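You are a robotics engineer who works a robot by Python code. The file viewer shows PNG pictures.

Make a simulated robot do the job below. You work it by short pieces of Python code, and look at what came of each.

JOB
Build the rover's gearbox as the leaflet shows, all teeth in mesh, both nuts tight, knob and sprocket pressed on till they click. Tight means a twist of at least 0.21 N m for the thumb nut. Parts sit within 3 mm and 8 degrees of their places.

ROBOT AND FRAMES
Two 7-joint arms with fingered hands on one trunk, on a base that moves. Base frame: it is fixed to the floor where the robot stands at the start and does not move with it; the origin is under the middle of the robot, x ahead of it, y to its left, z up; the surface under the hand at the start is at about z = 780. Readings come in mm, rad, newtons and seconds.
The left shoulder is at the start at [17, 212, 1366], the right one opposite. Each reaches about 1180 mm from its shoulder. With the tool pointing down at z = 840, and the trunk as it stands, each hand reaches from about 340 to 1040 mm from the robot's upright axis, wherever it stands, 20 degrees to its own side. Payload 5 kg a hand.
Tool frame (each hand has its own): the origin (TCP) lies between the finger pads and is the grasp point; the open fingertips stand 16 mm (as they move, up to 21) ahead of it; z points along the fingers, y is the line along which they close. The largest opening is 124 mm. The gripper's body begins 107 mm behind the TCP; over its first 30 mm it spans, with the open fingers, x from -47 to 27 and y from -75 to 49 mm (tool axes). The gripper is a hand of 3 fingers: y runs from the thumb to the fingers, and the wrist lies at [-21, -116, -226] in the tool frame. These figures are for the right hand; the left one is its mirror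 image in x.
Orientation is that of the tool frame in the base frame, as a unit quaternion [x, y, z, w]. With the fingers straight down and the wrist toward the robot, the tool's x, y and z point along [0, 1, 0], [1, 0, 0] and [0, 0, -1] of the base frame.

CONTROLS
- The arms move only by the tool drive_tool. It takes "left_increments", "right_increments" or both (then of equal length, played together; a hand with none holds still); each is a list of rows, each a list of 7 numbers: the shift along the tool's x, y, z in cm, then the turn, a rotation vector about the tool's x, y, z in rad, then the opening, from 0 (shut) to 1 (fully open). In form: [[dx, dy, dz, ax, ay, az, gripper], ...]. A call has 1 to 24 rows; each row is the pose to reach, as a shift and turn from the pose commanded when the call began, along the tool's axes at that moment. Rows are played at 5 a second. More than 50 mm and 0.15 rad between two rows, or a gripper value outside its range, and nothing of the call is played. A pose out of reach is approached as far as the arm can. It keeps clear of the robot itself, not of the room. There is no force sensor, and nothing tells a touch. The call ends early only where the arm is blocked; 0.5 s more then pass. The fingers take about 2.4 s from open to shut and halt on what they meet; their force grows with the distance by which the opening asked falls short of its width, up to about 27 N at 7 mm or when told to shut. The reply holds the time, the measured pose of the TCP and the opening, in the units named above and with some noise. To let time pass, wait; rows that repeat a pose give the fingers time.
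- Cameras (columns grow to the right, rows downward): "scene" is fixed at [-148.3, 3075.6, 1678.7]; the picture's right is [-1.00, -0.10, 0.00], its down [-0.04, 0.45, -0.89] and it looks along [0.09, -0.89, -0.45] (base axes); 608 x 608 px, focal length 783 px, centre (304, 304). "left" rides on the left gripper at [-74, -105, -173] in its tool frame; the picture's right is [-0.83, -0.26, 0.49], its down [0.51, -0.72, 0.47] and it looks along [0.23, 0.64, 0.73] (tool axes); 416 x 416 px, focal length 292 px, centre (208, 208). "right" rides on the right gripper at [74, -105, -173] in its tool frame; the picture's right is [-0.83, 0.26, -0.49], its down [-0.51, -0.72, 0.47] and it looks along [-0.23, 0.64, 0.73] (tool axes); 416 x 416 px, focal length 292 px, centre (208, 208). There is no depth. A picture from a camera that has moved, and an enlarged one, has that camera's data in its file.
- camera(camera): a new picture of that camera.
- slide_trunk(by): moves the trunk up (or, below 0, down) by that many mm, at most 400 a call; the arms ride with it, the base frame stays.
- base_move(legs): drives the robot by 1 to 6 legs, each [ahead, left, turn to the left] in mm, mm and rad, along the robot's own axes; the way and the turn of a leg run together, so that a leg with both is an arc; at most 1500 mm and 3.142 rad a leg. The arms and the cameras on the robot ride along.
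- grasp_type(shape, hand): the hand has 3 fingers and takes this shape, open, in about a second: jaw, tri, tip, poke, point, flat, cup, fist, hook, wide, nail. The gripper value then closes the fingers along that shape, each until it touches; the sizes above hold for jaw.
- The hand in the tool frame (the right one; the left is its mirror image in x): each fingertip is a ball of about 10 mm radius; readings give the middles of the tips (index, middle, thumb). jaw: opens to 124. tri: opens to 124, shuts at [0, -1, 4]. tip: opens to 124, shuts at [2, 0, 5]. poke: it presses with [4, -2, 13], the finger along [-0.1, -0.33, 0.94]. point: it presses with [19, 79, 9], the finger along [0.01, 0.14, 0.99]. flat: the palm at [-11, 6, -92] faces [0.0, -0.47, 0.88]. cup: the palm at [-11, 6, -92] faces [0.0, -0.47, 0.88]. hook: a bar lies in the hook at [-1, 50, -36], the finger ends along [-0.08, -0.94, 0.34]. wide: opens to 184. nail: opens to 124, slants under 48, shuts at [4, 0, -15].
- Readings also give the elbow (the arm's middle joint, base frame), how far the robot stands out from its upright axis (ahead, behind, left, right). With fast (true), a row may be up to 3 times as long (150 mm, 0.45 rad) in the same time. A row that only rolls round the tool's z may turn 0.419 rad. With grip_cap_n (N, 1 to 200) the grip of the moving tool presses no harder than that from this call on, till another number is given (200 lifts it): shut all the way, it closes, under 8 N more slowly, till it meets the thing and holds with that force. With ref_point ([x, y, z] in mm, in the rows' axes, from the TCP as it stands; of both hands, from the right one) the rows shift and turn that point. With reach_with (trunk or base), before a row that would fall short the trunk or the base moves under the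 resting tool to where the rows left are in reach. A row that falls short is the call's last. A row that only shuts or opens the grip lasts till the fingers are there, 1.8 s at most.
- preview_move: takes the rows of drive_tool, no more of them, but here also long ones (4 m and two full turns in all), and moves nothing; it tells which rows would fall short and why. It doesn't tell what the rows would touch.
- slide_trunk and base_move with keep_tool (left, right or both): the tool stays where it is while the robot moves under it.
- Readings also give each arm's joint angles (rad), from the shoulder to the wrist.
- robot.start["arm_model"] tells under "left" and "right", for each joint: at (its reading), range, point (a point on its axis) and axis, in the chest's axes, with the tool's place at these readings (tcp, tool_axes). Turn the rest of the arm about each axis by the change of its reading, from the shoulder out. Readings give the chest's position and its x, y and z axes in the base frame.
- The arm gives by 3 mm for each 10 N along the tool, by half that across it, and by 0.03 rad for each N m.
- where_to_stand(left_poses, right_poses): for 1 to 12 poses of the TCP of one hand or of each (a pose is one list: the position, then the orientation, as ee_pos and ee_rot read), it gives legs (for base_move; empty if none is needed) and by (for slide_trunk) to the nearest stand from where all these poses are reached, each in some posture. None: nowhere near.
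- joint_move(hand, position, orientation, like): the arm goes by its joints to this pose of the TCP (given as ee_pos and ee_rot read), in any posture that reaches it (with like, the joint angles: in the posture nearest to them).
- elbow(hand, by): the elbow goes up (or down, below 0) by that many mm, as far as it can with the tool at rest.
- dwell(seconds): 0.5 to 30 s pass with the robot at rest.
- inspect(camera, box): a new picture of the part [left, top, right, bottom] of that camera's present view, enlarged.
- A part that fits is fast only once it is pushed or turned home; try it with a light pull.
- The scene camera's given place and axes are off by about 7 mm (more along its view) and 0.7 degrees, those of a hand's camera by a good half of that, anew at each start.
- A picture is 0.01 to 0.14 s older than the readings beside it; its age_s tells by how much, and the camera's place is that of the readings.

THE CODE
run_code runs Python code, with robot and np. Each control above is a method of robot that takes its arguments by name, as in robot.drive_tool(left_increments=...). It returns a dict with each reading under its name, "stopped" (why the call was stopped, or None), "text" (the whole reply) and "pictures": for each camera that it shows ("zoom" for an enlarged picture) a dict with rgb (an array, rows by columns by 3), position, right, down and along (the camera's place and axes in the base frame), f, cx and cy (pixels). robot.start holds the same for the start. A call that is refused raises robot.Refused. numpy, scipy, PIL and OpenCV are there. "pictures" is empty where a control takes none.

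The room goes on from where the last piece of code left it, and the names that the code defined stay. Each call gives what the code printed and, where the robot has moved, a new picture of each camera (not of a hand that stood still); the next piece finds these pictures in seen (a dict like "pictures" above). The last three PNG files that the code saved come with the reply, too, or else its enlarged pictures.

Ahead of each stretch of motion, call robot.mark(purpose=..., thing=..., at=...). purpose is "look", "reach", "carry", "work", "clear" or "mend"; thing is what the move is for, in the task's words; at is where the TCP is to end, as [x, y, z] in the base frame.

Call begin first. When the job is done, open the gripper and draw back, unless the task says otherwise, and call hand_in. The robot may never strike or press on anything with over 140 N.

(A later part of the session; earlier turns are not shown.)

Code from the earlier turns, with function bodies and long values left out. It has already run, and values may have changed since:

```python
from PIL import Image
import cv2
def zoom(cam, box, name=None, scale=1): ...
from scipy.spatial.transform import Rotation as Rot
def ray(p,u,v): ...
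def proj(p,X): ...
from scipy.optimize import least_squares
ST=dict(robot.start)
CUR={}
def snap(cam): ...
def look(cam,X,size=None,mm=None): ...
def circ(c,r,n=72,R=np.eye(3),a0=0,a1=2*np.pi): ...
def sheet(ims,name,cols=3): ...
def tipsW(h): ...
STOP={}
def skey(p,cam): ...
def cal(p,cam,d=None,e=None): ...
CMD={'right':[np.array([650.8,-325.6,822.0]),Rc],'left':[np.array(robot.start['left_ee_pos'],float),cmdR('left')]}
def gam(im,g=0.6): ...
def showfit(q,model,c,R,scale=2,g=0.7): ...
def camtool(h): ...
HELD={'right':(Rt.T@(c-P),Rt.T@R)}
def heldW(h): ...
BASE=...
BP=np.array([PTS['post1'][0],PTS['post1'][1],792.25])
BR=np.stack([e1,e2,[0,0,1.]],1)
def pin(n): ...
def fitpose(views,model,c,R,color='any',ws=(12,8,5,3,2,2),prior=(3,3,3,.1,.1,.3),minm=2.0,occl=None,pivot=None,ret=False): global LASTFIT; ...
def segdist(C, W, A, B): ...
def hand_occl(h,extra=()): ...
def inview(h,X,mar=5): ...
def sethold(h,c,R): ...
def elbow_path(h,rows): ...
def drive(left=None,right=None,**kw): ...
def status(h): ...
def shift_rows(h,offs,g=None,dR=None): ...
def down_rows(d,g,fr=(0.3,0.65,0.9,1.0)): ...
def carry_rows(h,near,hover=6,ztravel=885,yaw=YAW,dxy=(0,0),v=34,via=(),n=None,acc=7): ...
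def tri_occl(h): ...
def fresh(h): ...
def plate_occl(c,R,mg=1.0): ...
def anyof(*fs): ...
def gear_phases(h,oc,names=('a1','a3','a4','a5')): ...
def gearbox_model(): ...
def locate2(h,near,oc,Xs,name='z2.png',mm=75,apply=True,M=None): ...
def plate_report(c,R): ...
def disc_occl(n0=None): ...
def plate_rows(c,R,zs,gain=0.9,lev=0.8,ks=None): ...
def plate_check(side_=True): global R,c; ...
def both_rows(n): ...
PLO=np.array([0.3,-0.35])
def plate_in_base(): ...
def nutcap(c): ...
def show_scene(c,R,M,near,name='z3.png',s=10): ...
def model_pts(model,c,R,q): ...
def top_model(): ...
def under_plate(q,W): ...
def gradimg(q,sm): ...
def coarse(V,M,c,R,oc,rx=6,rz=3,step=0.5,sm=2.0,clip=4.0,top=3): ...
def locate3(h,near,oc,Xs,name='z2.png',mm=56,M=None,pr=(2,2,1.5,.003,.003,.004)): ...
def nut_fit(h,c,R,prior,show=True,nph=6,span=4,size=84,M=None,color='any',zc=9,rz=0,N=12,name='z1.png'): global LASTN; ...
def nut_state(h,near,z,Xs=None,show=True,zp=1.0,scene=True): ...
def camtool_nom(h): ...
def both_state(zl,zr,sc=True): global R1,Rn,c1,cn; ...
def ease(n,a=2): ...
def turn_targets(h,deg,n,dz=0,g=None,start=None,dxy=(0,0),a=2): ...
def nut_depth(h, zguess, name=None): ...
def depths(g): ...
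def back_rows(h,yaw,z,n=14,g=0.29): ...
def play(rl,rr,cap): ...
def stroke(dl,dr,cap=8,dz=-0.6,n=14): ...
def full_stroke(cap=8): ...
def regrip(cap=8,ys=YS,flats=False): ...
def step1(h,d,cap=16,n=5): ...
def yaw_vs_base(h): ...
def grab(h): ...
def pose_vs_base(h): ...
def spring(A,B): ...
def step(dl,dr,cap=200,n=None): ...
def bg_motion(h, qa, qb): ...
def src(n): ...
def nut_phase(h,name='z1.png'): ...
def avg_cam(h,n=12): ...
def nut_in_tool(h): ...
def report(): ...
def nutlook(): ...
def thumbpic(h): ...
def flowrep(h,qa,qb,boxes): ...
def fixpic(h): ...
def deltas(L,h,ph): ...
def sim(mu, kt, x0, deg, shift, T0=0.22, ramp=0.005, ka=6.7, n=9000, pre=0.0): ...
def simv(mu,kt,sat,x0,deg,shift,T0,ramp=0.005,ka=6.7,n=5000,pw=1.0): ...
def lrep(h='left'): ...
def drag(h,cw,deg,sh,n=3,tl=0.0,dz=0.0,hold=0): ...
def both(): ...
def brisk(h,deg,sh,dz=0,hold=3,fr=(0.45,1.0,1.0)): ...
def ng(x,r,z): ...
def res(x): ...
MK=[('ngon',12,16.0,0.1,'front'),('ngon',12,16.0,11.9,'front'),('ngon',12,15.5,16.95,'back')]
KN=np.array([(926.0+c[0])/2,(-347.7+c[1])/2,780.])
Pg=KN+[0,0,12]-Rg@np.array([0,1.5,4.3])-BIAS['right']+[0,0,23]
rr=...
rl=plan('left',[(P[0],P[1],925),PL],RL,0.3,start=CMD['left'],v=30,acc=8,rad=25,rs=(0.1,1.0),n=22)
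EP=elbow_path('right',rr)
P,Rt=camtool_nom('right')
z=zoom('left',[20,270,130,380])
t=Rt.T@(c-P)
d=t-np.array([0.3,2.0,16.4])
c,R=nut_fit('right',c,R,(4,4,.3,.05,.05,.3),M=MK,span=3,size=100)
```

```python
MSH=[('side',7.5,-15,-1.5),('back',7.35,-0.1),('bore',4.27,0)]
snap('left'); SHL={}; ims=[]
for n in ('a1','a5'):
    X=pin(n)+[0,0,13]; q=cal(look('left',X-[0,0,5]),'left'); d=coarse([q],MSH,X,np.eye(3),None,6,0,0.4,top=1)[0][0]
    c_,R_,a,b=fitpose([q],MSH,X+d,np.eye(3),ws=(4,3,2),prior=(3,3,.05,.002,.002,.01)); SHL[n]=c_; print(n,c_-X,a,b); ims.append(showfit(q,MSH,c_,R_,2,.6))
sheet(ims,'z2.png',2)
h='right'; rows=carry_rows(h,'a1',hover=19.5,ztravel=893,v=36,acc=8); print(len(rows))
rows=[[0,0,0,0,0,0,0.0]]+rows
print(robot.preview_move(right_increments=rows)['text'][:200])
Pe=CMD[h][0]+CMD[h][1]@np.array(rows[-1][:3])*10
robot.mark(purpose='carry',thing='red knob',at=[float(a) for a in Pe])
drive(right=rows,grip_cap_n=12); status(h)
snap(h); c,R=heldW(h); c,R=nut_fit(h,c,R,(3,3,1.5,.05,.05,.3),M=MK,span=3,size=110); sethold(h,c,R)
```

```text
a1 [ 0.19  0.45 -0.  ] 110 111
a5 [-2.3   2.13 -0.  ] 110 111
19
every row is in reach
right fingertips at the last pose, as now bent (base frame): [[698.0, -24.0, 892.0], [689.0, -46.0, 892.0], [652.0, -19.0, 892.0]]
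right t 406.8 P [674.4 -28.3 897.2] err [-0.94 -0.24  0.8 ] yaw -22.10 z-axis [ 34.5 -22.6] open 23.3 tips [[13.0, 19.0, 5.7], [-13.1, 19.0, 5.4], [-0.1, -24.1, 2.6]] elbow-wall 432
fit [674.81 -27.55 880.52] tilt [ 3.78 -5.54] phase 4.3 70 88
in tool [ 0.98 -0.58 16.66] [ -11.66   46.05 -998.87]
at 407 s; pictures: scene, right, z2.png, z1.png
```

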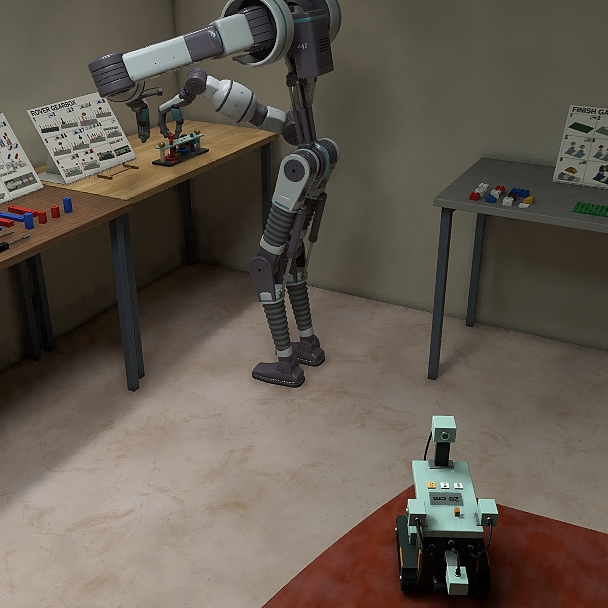

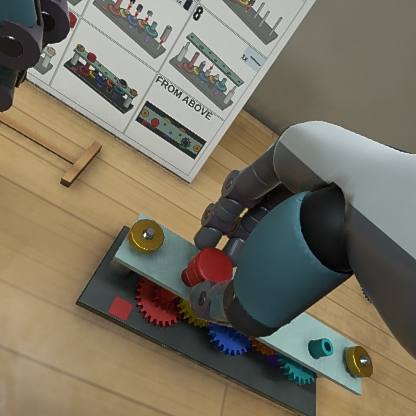

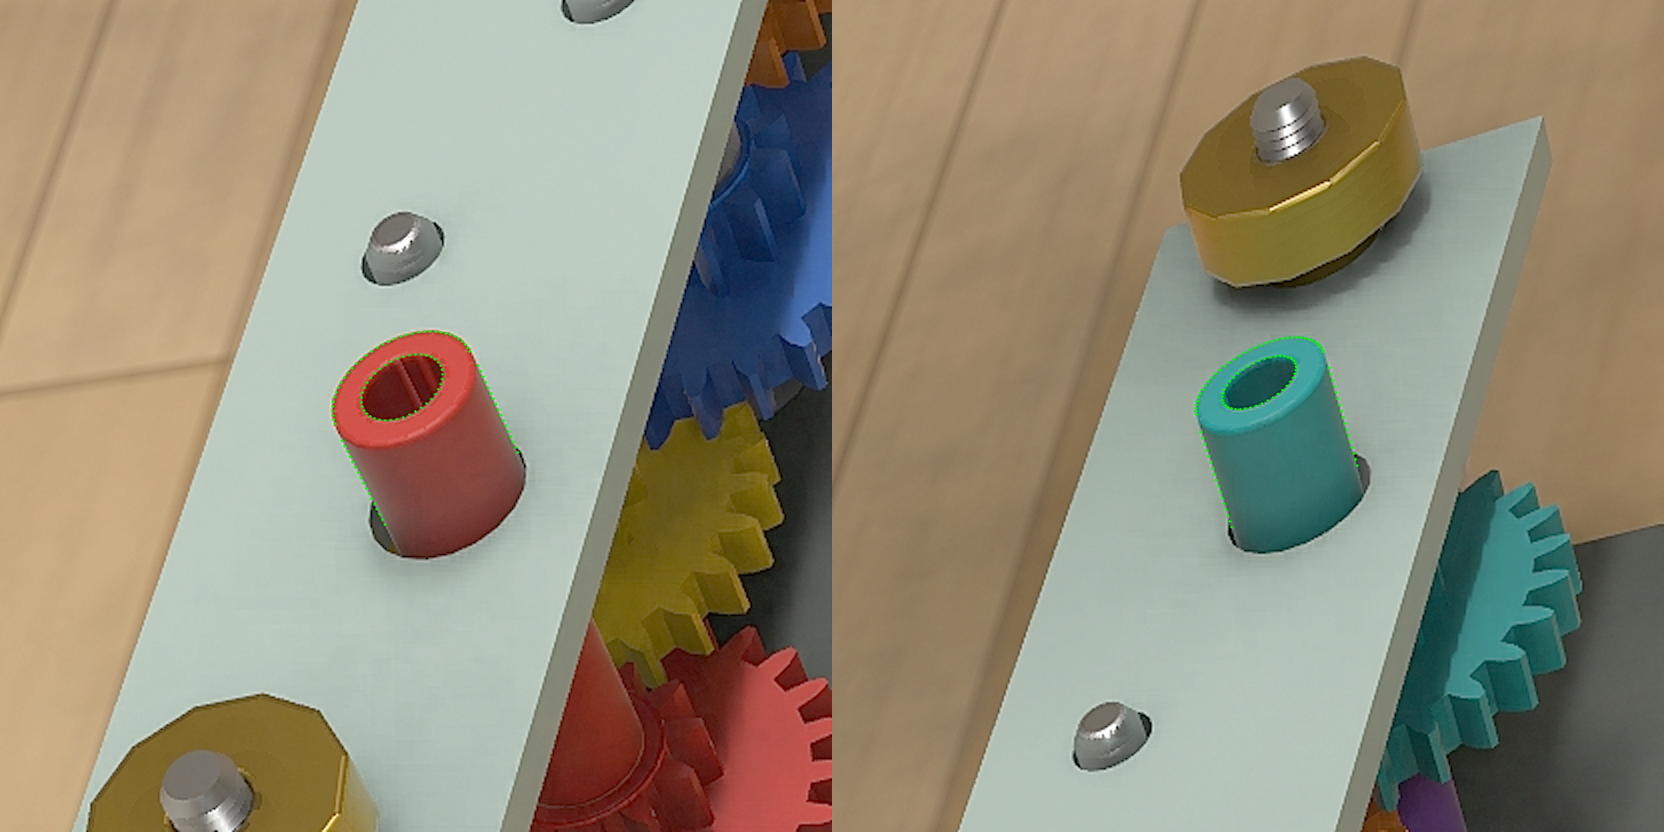

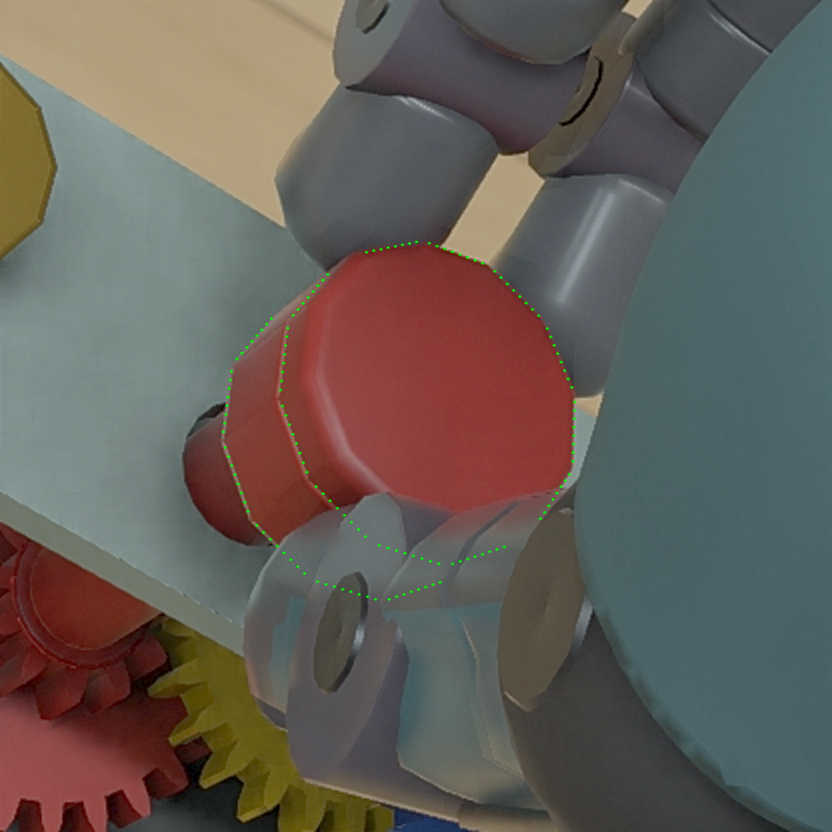

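```python
def shifted(q,d):
    q=dict(q); q['position']=np.array(q['position'])-d; return q
def rel_state(h,near,M,c,R,N=12,hid=None,pr=(3,3,2,.05,.05,.1),zs=None,cams=('left','scene'),Ms=None,rad=17,tall=17):
    S=pin(near)+[0,0,13]; V=[]; ims=[]
    for cam in ('right','left','scene'): snap(cam)
    cap=[(c+[0,0,6],c+[0,0,tall-6],rad)]
    oc=anyof(hand_occl(h,cap+[(pin(p)-[0,0,11],pin(p)-[0,0,8],15) for p in ('post1','post2')]),under_plate,disc_occl()); b=BASE[near][0]
    Xs=[BP+BR@np.array([b+x,y,zz]) for x,y,zz in ([-55,0,70],[-25,-20,63],[-25,20,63],[-55,-40,0],[55,0,70],[110,0,63])]
    q0=cal(CUR[h],h); Xs=[X for X in Xs if inview(h,X) and not oc(q0,np.array([X,X+[8,0,0],X+[0,8,0],X-[8,0,0],X-[0,8,0]])).all()]
    locate3(h,BASE[near],oc,Xs[:6],name='z2.png')
    P,Rt=camtool(h); c=P+Rt@HELD[h][0]; R=Rt@HELD[h][1]
    q=cal(look(h,c+[0,0,8],size=116),h); o1=tri_occl(h); c1,R1,n,m=fitpose([q],M,c,R,ws=(5,3,2,2),prior=(2,2,.7,.04,.04,.1),occl=o1); print('hand camera alone',c1-S,R1[:2,2]*1000,n,m); q['occl']=o1; V.append(q)
    hocc=hand_occl(h)
    for cam in cams:
        q=cal(look(cam,S+[0,0,6]),cam); oc2=lambda q,W:o1(q,W)|(segdist(q['position'],W,c1+[0,0,8],c1+[0,0,8.1])<0)
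        Mv=Ms or MSH; oc3=lambda q,W,c1=c1:o1(q,W)|behind_cyl(q,W,c1,rad,tall)
        d=coarse([q],Mv,S,np.eye(3),oc3,5,0,0.33,top=1)[0][0]; cs,Rs,n,m=fitpose([q],Mv,S+d,np.eye(3),ws=(3,2,2),prior=(3,3,.05,.002,.002,.01),occl=oc3); print(cam,'sees shaft at',cs-S,n,m)
        V.append(shifted(q,cs-S))
    c2,R2,n,m=fitpose(V,M,c1,R1,ws=(6,4,3,2,2),prior=pr,occl=o1); print('all cameras',c2-S,'tilt',R2[:2,2]*1000,n,m)
    for q in V:
        im=showfit(q,M,c2,R2,2,.6) if q is not V[-1] or 'scene' not in cams else showfit(q,M,c2,R2,5,.6)
        sc=im.shape[0]/q['rgb'].shape[0]
        for u,v in proj(q,np.vstack([circ(S,7.4,40),circ(S-[0,0,16],7.5,40)]))*sc-0.5: cv2.circle(im,(int(u*16),int(v*16)),12,(255,0,255),-1,cv2.LINE_AA,4)
        if sc>2:
            u,v=(proj(q,S+[0,0,4])*sc).astype(int); im=im[max(v-300,0):v+300,max(u-300,0):u+300]
        ims.append(cv2.resize(im,(640,640),interpolation=cv2.INTER_AREA))
    sheet(ims,'z1.png',3); sethold(h,c2,R2); return c2,R2
def behind_cyl(q,W,c,rad,tall):
    o=np.array(q['position']); D=o-W; out=np.zeros(len(W),bool)
    for z in np.linspace(0,tall,6):
        s=(c[2]+z-W[:,2])/D[:,2]; X=W+D*s[:,None]; out|=(s>=0)&(np.linalg.norm(X[:,:2]-c[:2],axis=1)<rad)
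    return out|((W[:,2]>c[2])&(np.linalg.norm(W[:,:2]-c[:2],axis=1)<rad))
c,R=rel_state('right','a1',MK,c,R)
```

```text
base seen off by [2.72 0.32 1.09] [ 1.52 -0.7  -5.58] 123 185
hand camera alone [-5.62  0.38  7.5 ] [ 5.26 -4.18] 68 91
left sees shaft at [ 0.74 -2.28  0.  ] 17 18
scene sees shaft at [ 1.84  0.61 -0.  ] 78 87
all cameras [-4.61 -0.9   5.79] tilt [-10.2    7.96] 105 158
in tool [ 0.17  0.76 18.41] [  -6.02   27.97 -999.59]
at 407 s; pictures: z2.png, z1.png
```

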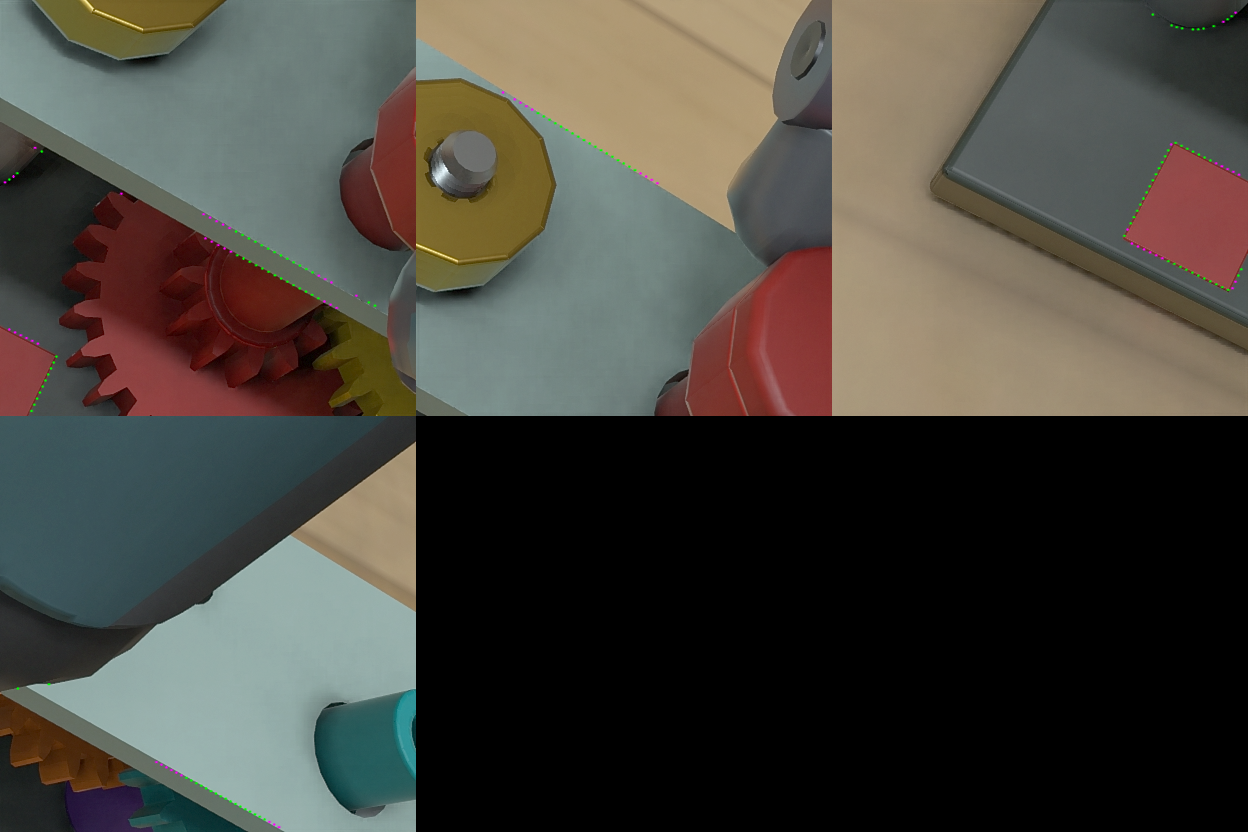

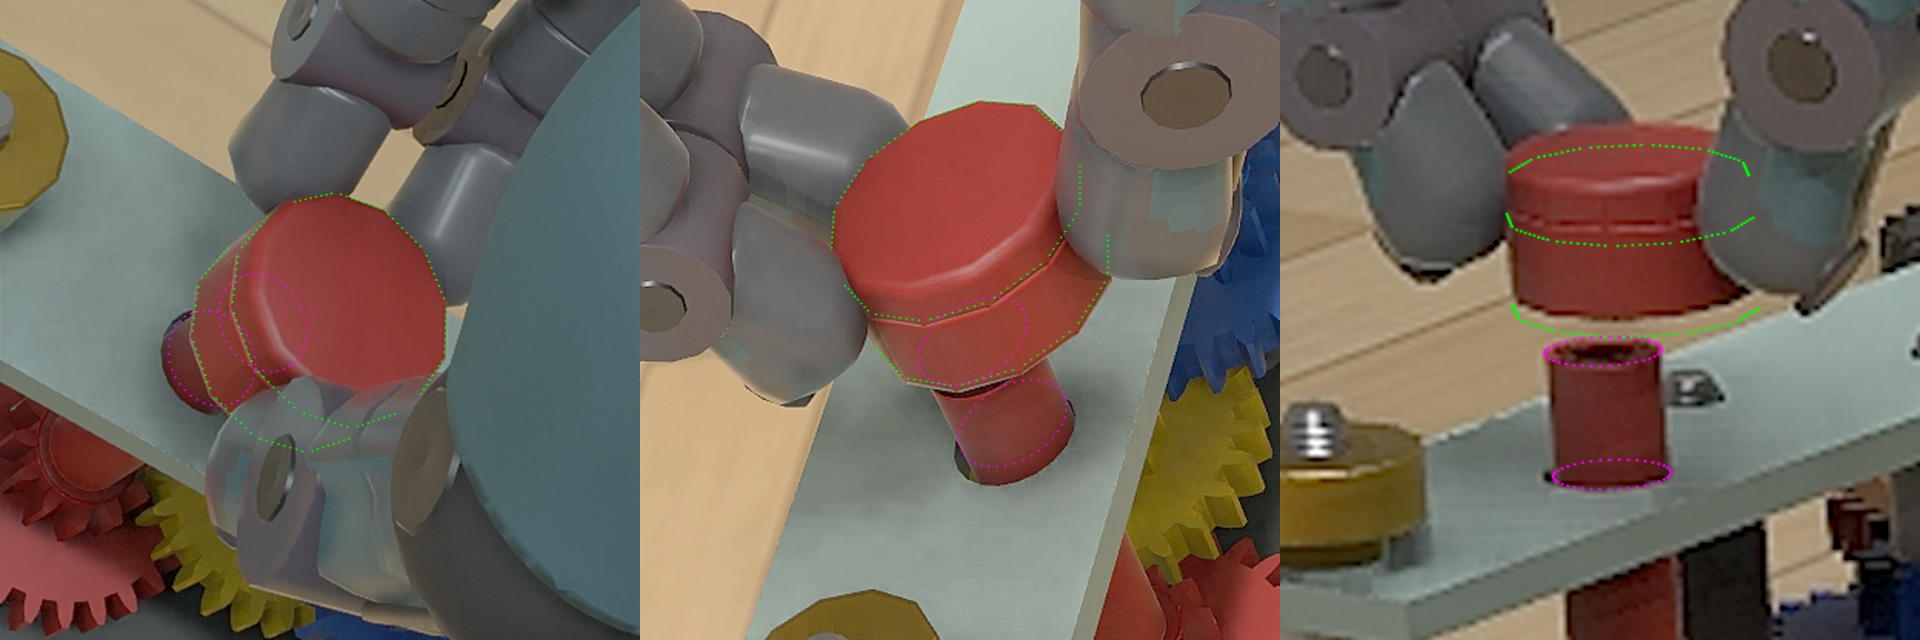

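```python
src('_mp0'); print(PLO)
def around(near):
    S=pin(near)+[0,0,13]; M=[('side',7.5,-15,-1.5),('back',7.35,-0.1),('bore',4.27,0)]
    for n in ('post1','post2'):
        d=pin(n)-S
        if np.linalg.norm(d)<70: M+=[('ring',3.0,d[2],d[:2]),('side',3.9,d[2]-4.5,d[2]-1.2,d[:2])]
    for n in ('a2','a4'):
        d=pin(n)-S
        if np.linalg.norm(d)<70: M+=[('ring',1.95,d[2],d[:2]),('bore',4.7,-16,d[:2]+(BR@np.r_[PLO,0])[:2])]
    return M
def rel2(h,near,M,c,R,rad=17,tall=17,pr=(3,3,3,.03,.03,.1),resnap=False):
    S=pin(near)+[0,0,13]; V=[]; ims=[]; MA=around(near); o1=tri_occl(h); ho=hand_occl(h)
    for cam in ('right','left','scene'):
        if resnap: snap(cam)
        if cam=='right': STOP.pop(skey(CUR[cam],cam),None)
        q=cal(look(cam,S+[0,0,3],size={'right':140,'left':104,'scene':102}[cam]),cam)
        oc=lambda q,W:(ho(q,W) if cam=='right' else o1(q,W))|behind_cyl(q,W,c,rad,tall)
        Mv=MA if cam!='scene' else MSH
        best=None
        for d,s in coarse([q],Mv,S,np.eye(3),oc,6,0,0.33,top=2):
            r=fitpose([q],Mv,S+d,np.eye(3),ws=(3,2,2),prior=(3,3,.05,.002,.002,.006),occl=oc)
            if best is None or r[2]>best[2]: best=r
        cs,Rs,n,m=best; print(cam,'sees shaft at',cs-S,n,m); q2=shifted(q,cs-S); q2['ref']=(Mv,Rs); V.append(q2)
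        if cam=='right': c=c0=(lambda P,Rt:P+Rt@HELD[h][0])(*camtool(h))-(cs-S)
    c1,R1,n,m=fitpose(V[:1],M,c,R,ws=(8,5,3,2,2),prior=(2,2,.7,.03,.03,.1),occl=o1); print('hand camera alone',c1-S,R1[:2,2]*1000,n,m)
    c2,R2,n,m=fitpose(V,M,c1,R1,ws=(6,4,3,2,2),prior=pr,occl=o1); print('all cameras',c2-S,'tilt',R2[:2,2]*1000,n,m)
    for k,q in enumerate(V):
        sc=5 if k==2 else 2; im=showfit(q,M,c2,R2,sc,.6); Pm,_,_=model_pts(q['ref'][0],S,q['ref'][1],q)
        for u,v in proj(q,S+Pm@q['ref'][1].T)*sc-0.5: cv2.circle(im,(int(u*16),int(v*16)),12,(255,0,255),-1,cv2.LINE_AA,4)
        if sc>2:
            u,v=(proj(q,S+[0,0,4])*sc).astype(int); im=im[max(v-300,0):v+300,max(u-300,0):u+300]
        ims.append(cv2.resize(im,(660,660),interpolation=cv2.INTER_AREA))
    sheet(ims,'z1.png',3); return c2,R2
STOP.pop(skey(CUR['right'],'right'),None); HELD['right']=(np.array([0.98,-0.58,16.66]),HELD['right'][1])
c,R=rel2('right','a1',MK,c+[0,0,1.5],R)
```

```text
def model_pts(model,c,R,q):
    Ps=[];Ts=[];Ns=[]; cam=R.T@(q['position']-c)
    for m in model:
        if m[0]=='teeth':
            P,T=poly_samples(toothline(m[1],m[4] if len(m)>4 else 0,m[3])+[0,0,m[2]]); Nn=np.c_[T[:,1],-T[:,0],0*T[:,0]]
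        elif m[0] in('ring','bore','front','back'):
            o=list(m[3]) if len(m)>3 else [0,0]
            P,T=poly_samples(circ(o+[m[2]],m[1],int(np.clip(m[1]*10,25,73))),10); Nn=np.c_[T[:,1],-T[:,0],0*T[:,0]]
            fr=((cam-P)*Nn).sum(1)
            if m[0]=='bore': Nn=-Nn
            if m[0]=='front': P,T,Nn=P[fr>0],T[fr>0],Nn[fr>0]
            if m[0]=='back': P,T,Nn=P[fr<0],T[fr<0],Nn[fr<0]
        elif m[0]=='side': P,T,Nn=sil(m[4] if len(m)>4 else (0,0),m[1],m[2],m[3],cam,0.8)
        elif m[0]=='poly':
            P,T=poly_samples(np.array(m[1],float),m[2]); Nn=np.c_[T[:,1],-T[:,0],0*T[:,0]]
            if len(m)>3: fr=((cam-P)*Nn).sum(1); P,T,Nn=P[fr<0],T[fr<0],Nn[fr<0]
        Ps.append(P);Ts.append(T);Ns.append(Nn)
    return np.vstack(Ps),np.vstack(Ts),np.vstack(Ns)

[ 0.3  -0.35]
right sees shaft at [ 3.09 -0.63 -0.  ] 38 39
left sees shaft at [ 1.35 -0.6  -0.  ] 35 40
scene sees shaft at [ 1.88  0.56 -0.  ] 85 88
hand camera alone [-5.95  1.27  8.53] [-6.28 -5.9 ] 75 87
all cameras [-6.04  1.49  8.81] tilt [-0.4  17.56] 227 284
at 407 s; pictures: z1.png
```

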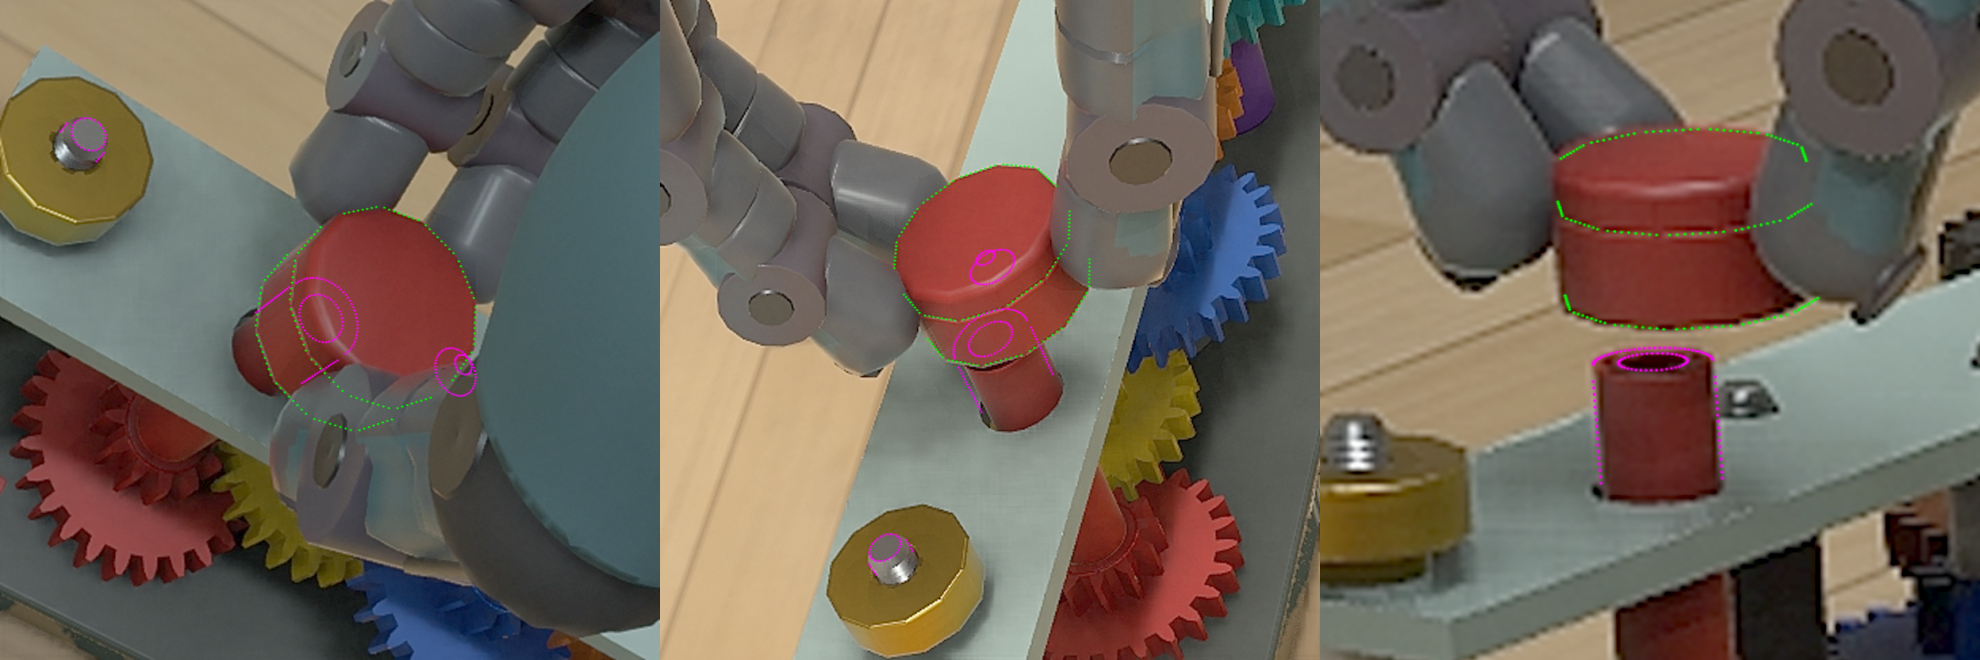

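```python
h='right'; S=pin('a1')+[0,0,13]; P,Rt=camtool(h); HELD[h]=(np.array([0.98,-0.58,16.66]),Rt.T@R)
d=np.array([5.3,-1.3,-6.4])
robot.mark(purpose='carry',thing='red knob',at=[float(a) for a in CMD[h][0]+d])
drive(right=shift_rows(h,[d*[0.5,0.5,0.25],d*[0.9,0.9,0.7],d]),grip_cap_n=14); status(h)
c,R=rel2(h,'a1',MK,c+d,R,resnap=True)
```

```text
right t 407.7 P [680.6 -28.6 890.4] err [-0.04  0.76  0.4 ] yaw -22.10 z-axis [ 34.5 -22.6] open 22.6 tips [[12.3, 17.3, 4.3], [-13.1, 19.0, 5.4], [-0.7, -24.6, 3.1]] elbow-wall 433
right sees shaft at [ 2.95 -1.43 -0.  ] 39 39
left sees shaft at [ 1.35 -0.66 -0.  ] 33 38
scene sees shaft at [ 1.8   0.59 -0.  ] 32 32
hand camera alone [-0.62 -0.32  1.79] [-4.99 -1.89] 69 84
all cameras [-0.46 -0.4   1.57] tilt [-1.99  0.93] 196 273
at 408 s; pictures: scene, right, z1.png
```

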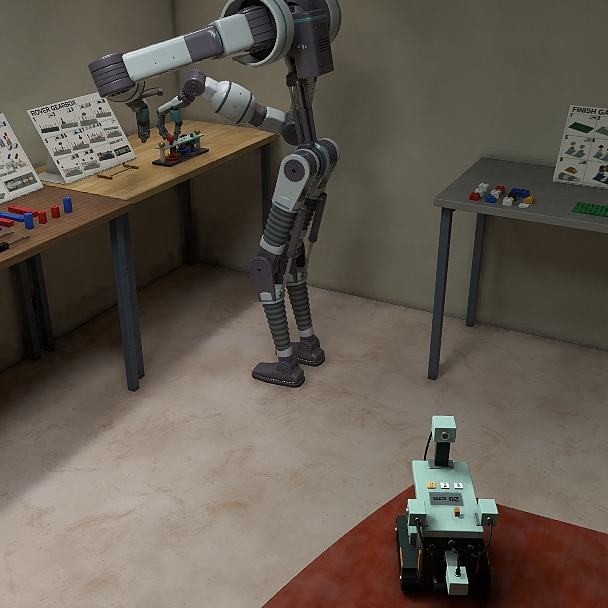

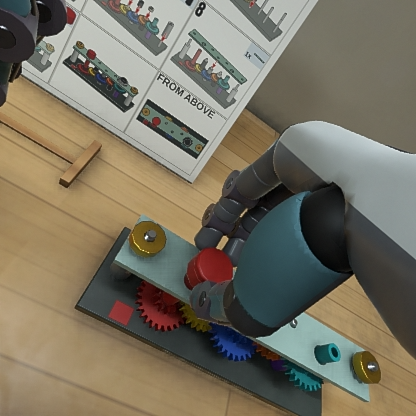

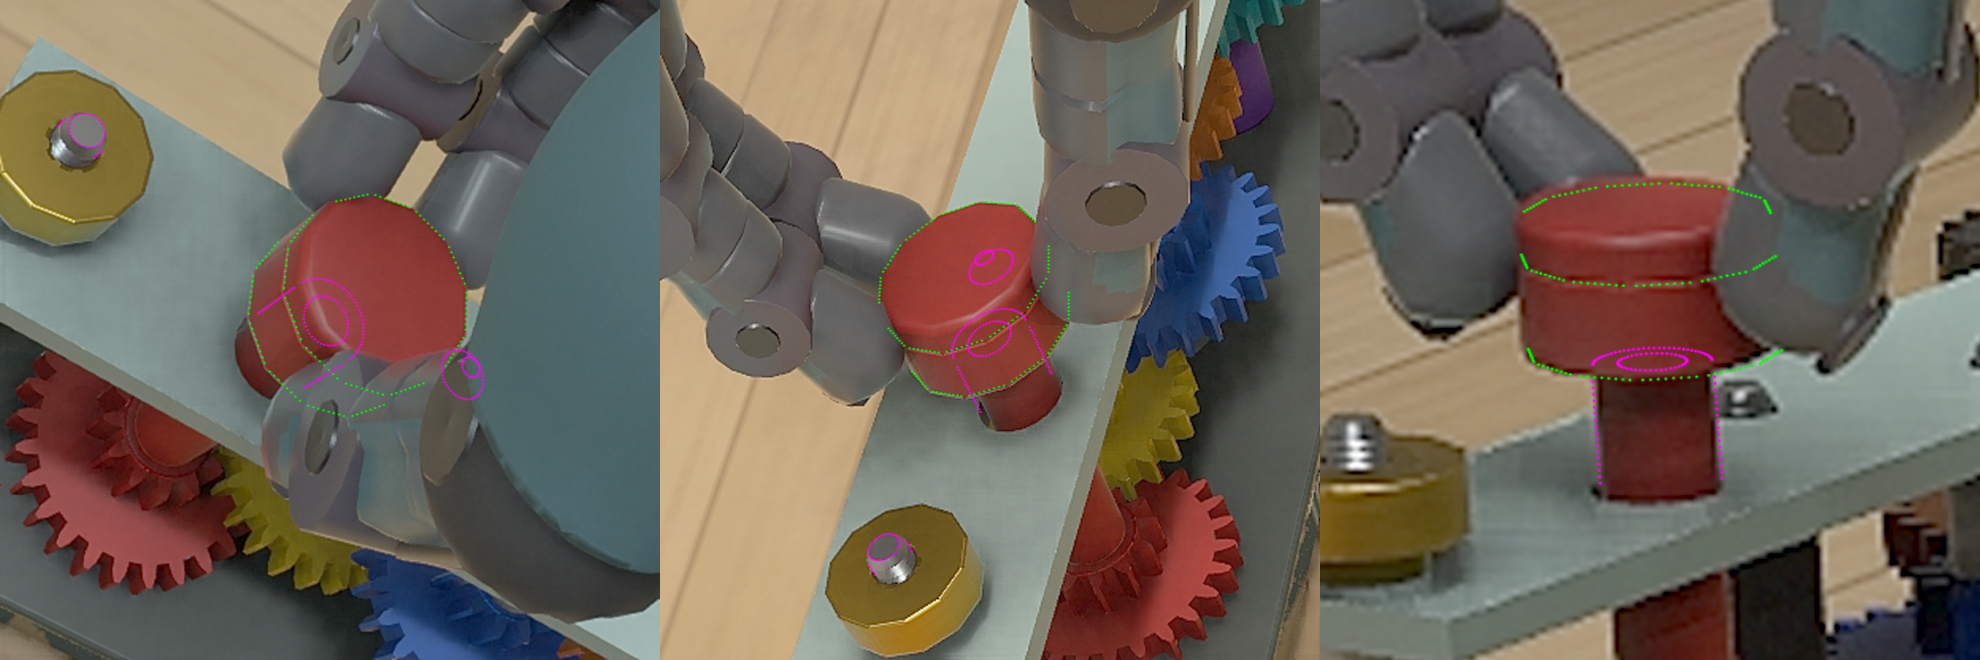

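```python
d=np.array([0.2,0.3,-7.0])
robot.mark(purpose='work',thing='red knob',at=[float(a) for a in CMD[h][0]+d])
drive(right=shift_rows(h,[d*[1,1,0.2],d*[1,1,0.45],d*[1,1,0.75],d]),grip_cap_n=18); status(h)
c,R=rel2(h,'a1',MK,c+d,R,resnap=True)
```

```text
right t 408.8 P [681.  -28.2 888.3] err [0.16 0.86 5.3 ] yaw -22.17 z-axis [ 36.1 -21.5] open 22.3 tips [[12.3, 17.3, 4.3], [-11.9, 17.7, 5.2], [-1.3, -24.5, 2.4]] elbow-wall 431
right sees shaft at [ 1.92 -0.78 -0.  ] 37 37
left sees shaft at [ 1.23 -0.52 -0.  ] 33 37
scene sees shaft at [ 1.18  2.9  -0.  ] 27 27
hand camera alone [ 0.16 -0.08 -0.46] [ -1.47 -30.31] 67 84
all cameras [-0.1   0.71  0.31] tilt [ 12.32 -24.66] 169 271
at 409 s; pictures: scene, right, z1.png
```

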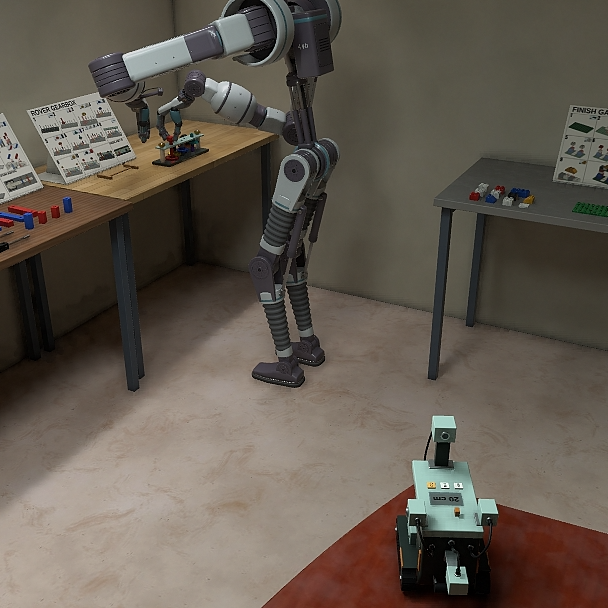

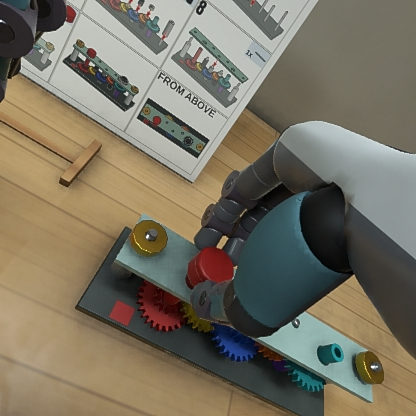

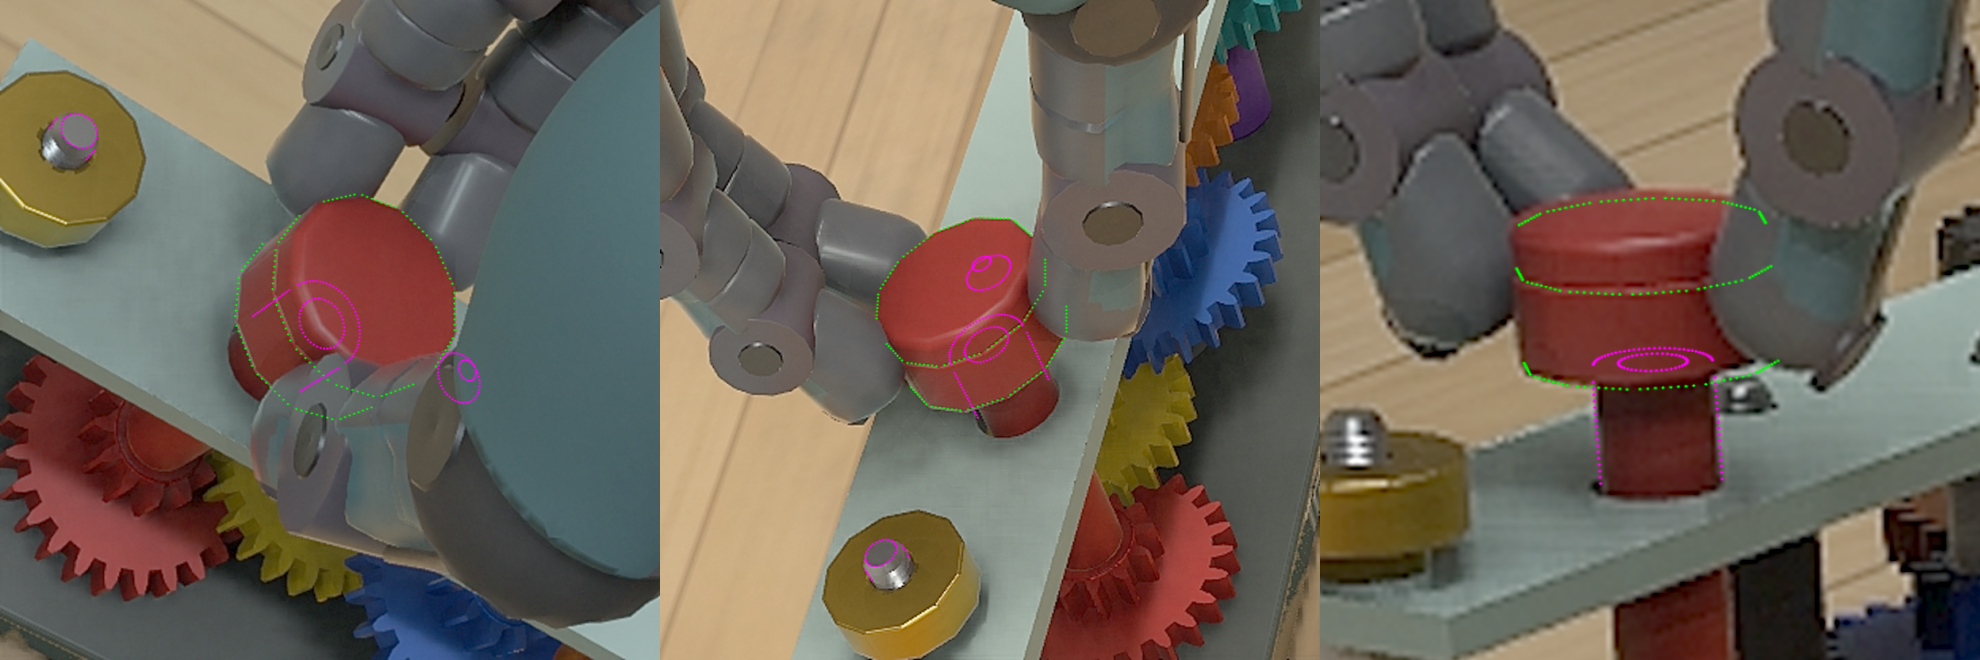

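```python
S=pin('a1')+[0,0,13]
QL=cal(look('left',S+[1.2,-0.5,0],size=70),'left'); QSC=cal(look('scene',S+[1.8,0.6,0]),'scene'); QR=cal(look('right',S+[2,-1,3],size=80),'right')
a=cv2.resize(gam(QL['rgb'],0.55),None,fx=2.3,fy=2.3,interpolation=cv2.INTER_CUBIC); b=cv2.resize(gam(QR['rgb'],0.55),None,fx=2.3,fy=2.3,interpolation=cv2.INTER_CUBIC)
sheet([a,b],'z1.png',2)
u,v=proj(QSC,S+[1.8,0.6,0]).astype(int); print(u,v,QSC['f'],np.linalg.norm(QSC['position']-S))
Image.fromarray(cv2.resize(gam(QSC['rgb'][v-40:v+40,u-50:u+50],0.55),None,fx=14,fy=14,interpolation=cv2.INTER_CUBIC)).save('z2.png')
```

```text
303 302 4665.4 3311.1359162367976
at 409 s; pictures: z1.png, z2.png
```

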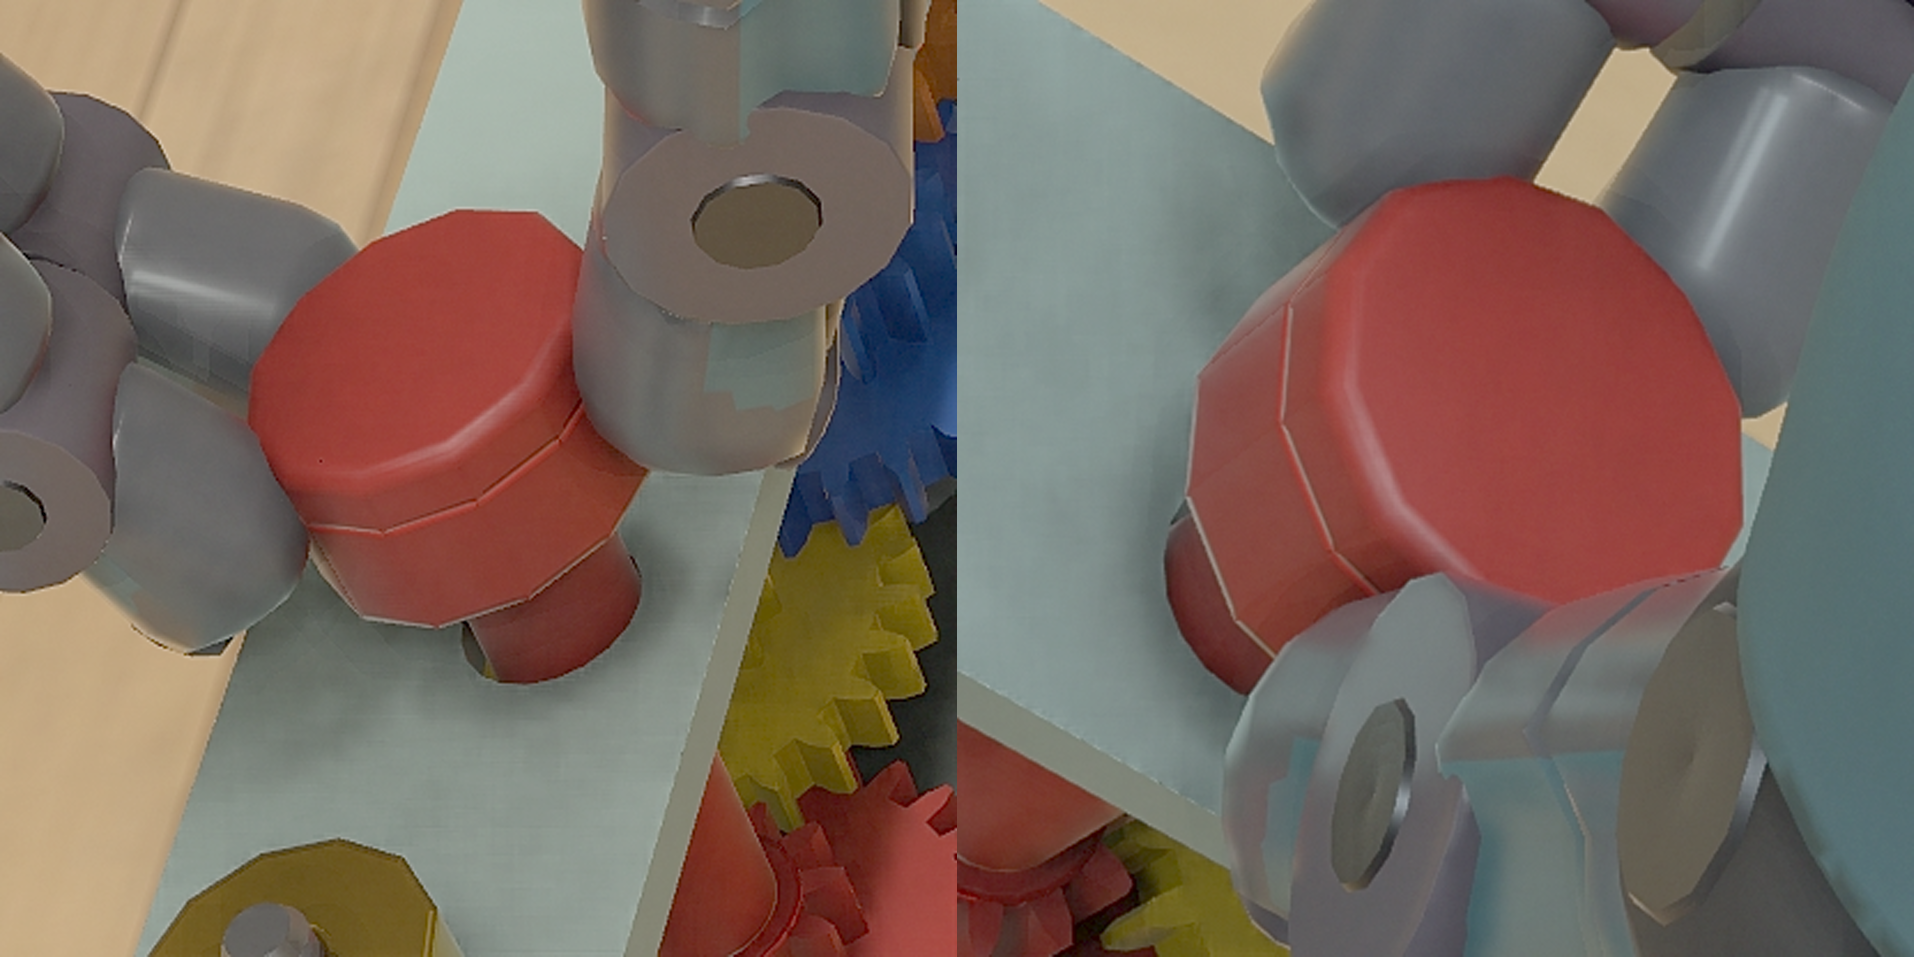

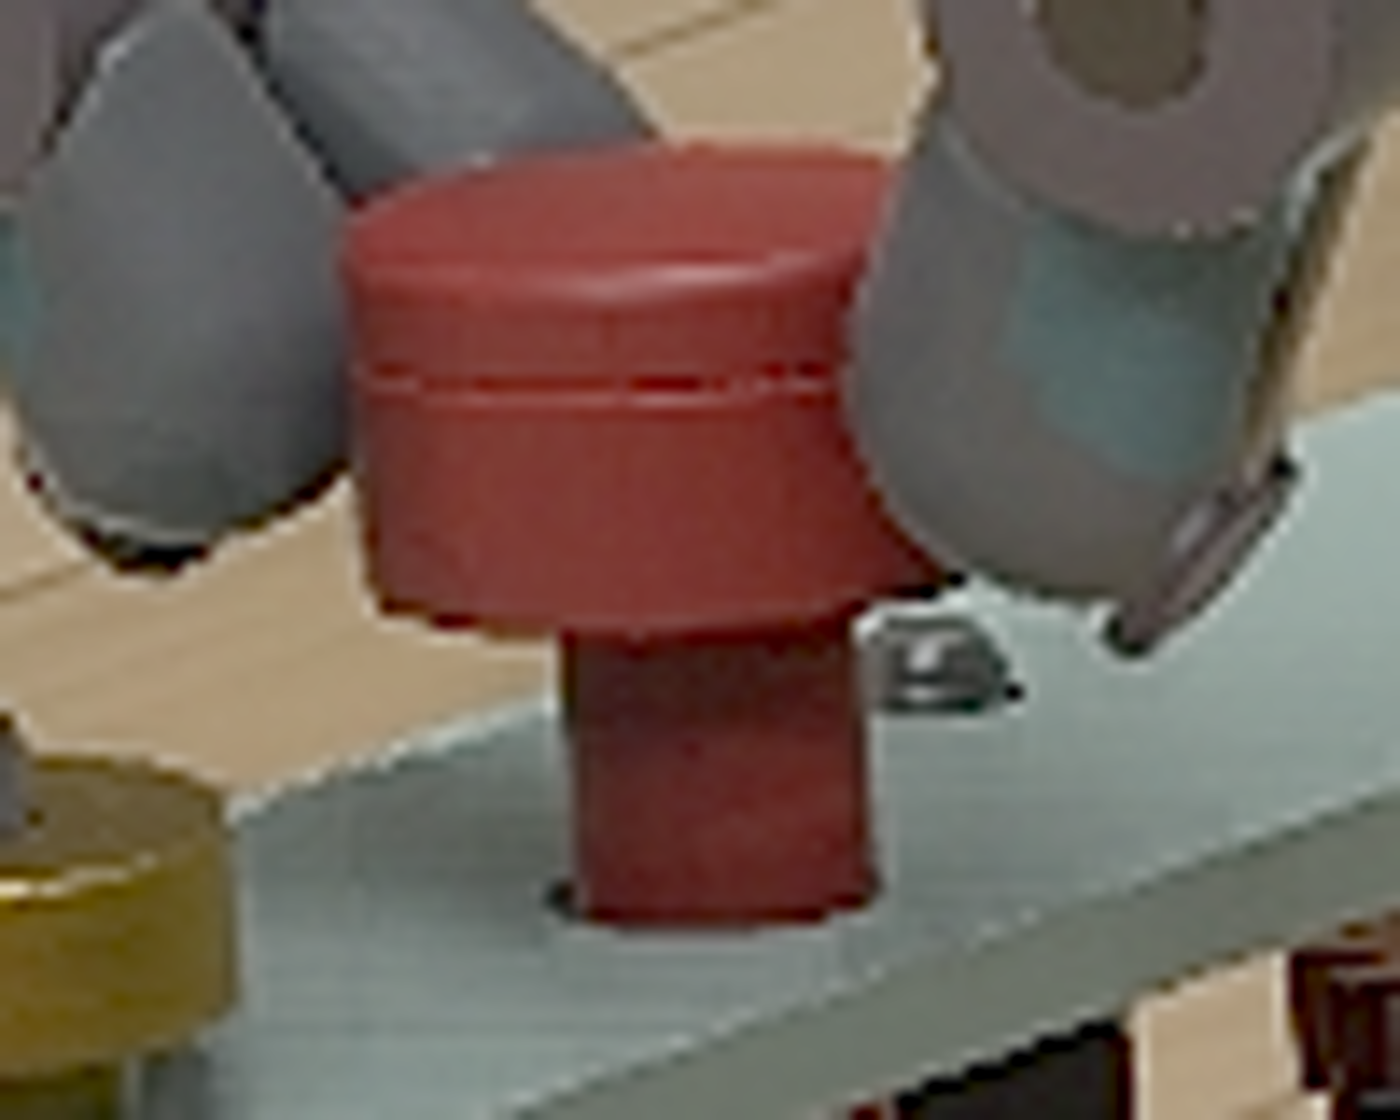

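```python
def ngp(c,R,r,z): a=np.arange(12)*np.pi/6; return c+np.c_[r*np.cos(a),r*np.sin(a),np.full(12,z)]@R.T
Lb=np.array([(362,614),(437,626),(529,598),(613,537)])/2.3; Ls=np.array([(382,532),(478,500),(560,442)])/2.3; Lt=np.array([(538,213),(461,210),(376,238),(250,385)])/2.3
Rb=(np.array([(1198,378),(1187,497),(1237,622)])-[957,0])/2.3; Rs_=(np.array([(1290,307),(1283,424),(1333,549)])-[957,0])/2.3; Rt_=(np.array([(1506,178),(1603,210),(1687,300),(1742,410),(1742,524)])-[957,0])/2.3
def fitv(q,sets,c0,R0_,zfix):
    def res(x):
        R_=Rot.from_rotvec(x[3:6]).as_matrix()@R0_; o=[]
        for pts,r,z in sets:
            uv=proj(q,ngp(x[:3],R_,r,z)); d=pts[:,None]-uv[None]; k=np.linalg.norm(d,axis=2).argmin(1); o.append(d[np.arange(len(pts)),k].ravel())
        return np.r_[np.concatenate(o),(x[2]-zfix)*3]
    s=least_squares(res,np.r_[c0,0,0,0]); R_=Rot.from_rotvec(s.x[3:6]).as_matrix()@R0_; return s.x[:3],R_,np.sqrt(2*s.cost/len(s.fun))
for nm,q,sets,off in (('left',QL,[(Lb,16,0.1),(Ls,16,11.9),(Lt,15.5,16.95)],[1.2,-0.5,0]),('right',QR,[(Rb,16,0.1),(Rs_,16,11.9),(Rt_,15.5,16.95)],[1.9,-0.8,0])):
    c_,R_,e=fitv(q,sets,S+off,R,872.0); print(nm,'knob',c_-S,'tilt',R_[:2,2]*1000,'rms',e)
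    v=(S-q['position'])[:2]; v/=np.linalg.norm(v); uu=np.array([v[1],-v[0]]); print('  lateral dir',uu,'knob lateral',(c_-S)[:2]@uu,'along',(c_-S)[:2]@v)
    if nm=='left':
        for p in ((467,622),(482,650),(498,680),(614,535),(622,549),(630,563)):
            o,d=ray(q,p[0]/2.3,p[1]/2.3); dd=d[:2]/np.linalg.norm(d[:2]); n_=np.array([dd[1],-dd[0]]); print('   shaft edge lateral',p,round((o[:2]-S[:2])@n_,2))
q=QL; im=cv2.resize(gam(q['rgb'][210:320,180:300],0.55),None,fx=10,fy=10,interpolation=cv2.INTER_CUBIC); Image.fromarray(im).save('z1.png')
```

```text
left knob [0.93 0.11 0.02] tilt [ 41.06 -22.39] rms 1.352404621748984
  lateral dir [-0.99 -0.15] knob lateral -0.9377109168962594 along 0.035095389143823014
   shaft edge lateral (467, 622) -7.79
   shaft edge lateral (482, 650) -7.75
   shaft edge lateral (498, 680) -7.7
   shaft edge lateral (614, 535) 6.82
   shaft edge lateral (622, 549) 6.94
   shaft edge lateral (630, 563) 7.06
right knob [ 1.57 -0.8  -0.28] tilt [ 42.32 -24.57] rms 1.257694088405439
  lateral dir [-0.84 -0.55] knob lateral -0.8739291340828634 along 1.5264434111376248
at 409 s; pictures: z1.png
```

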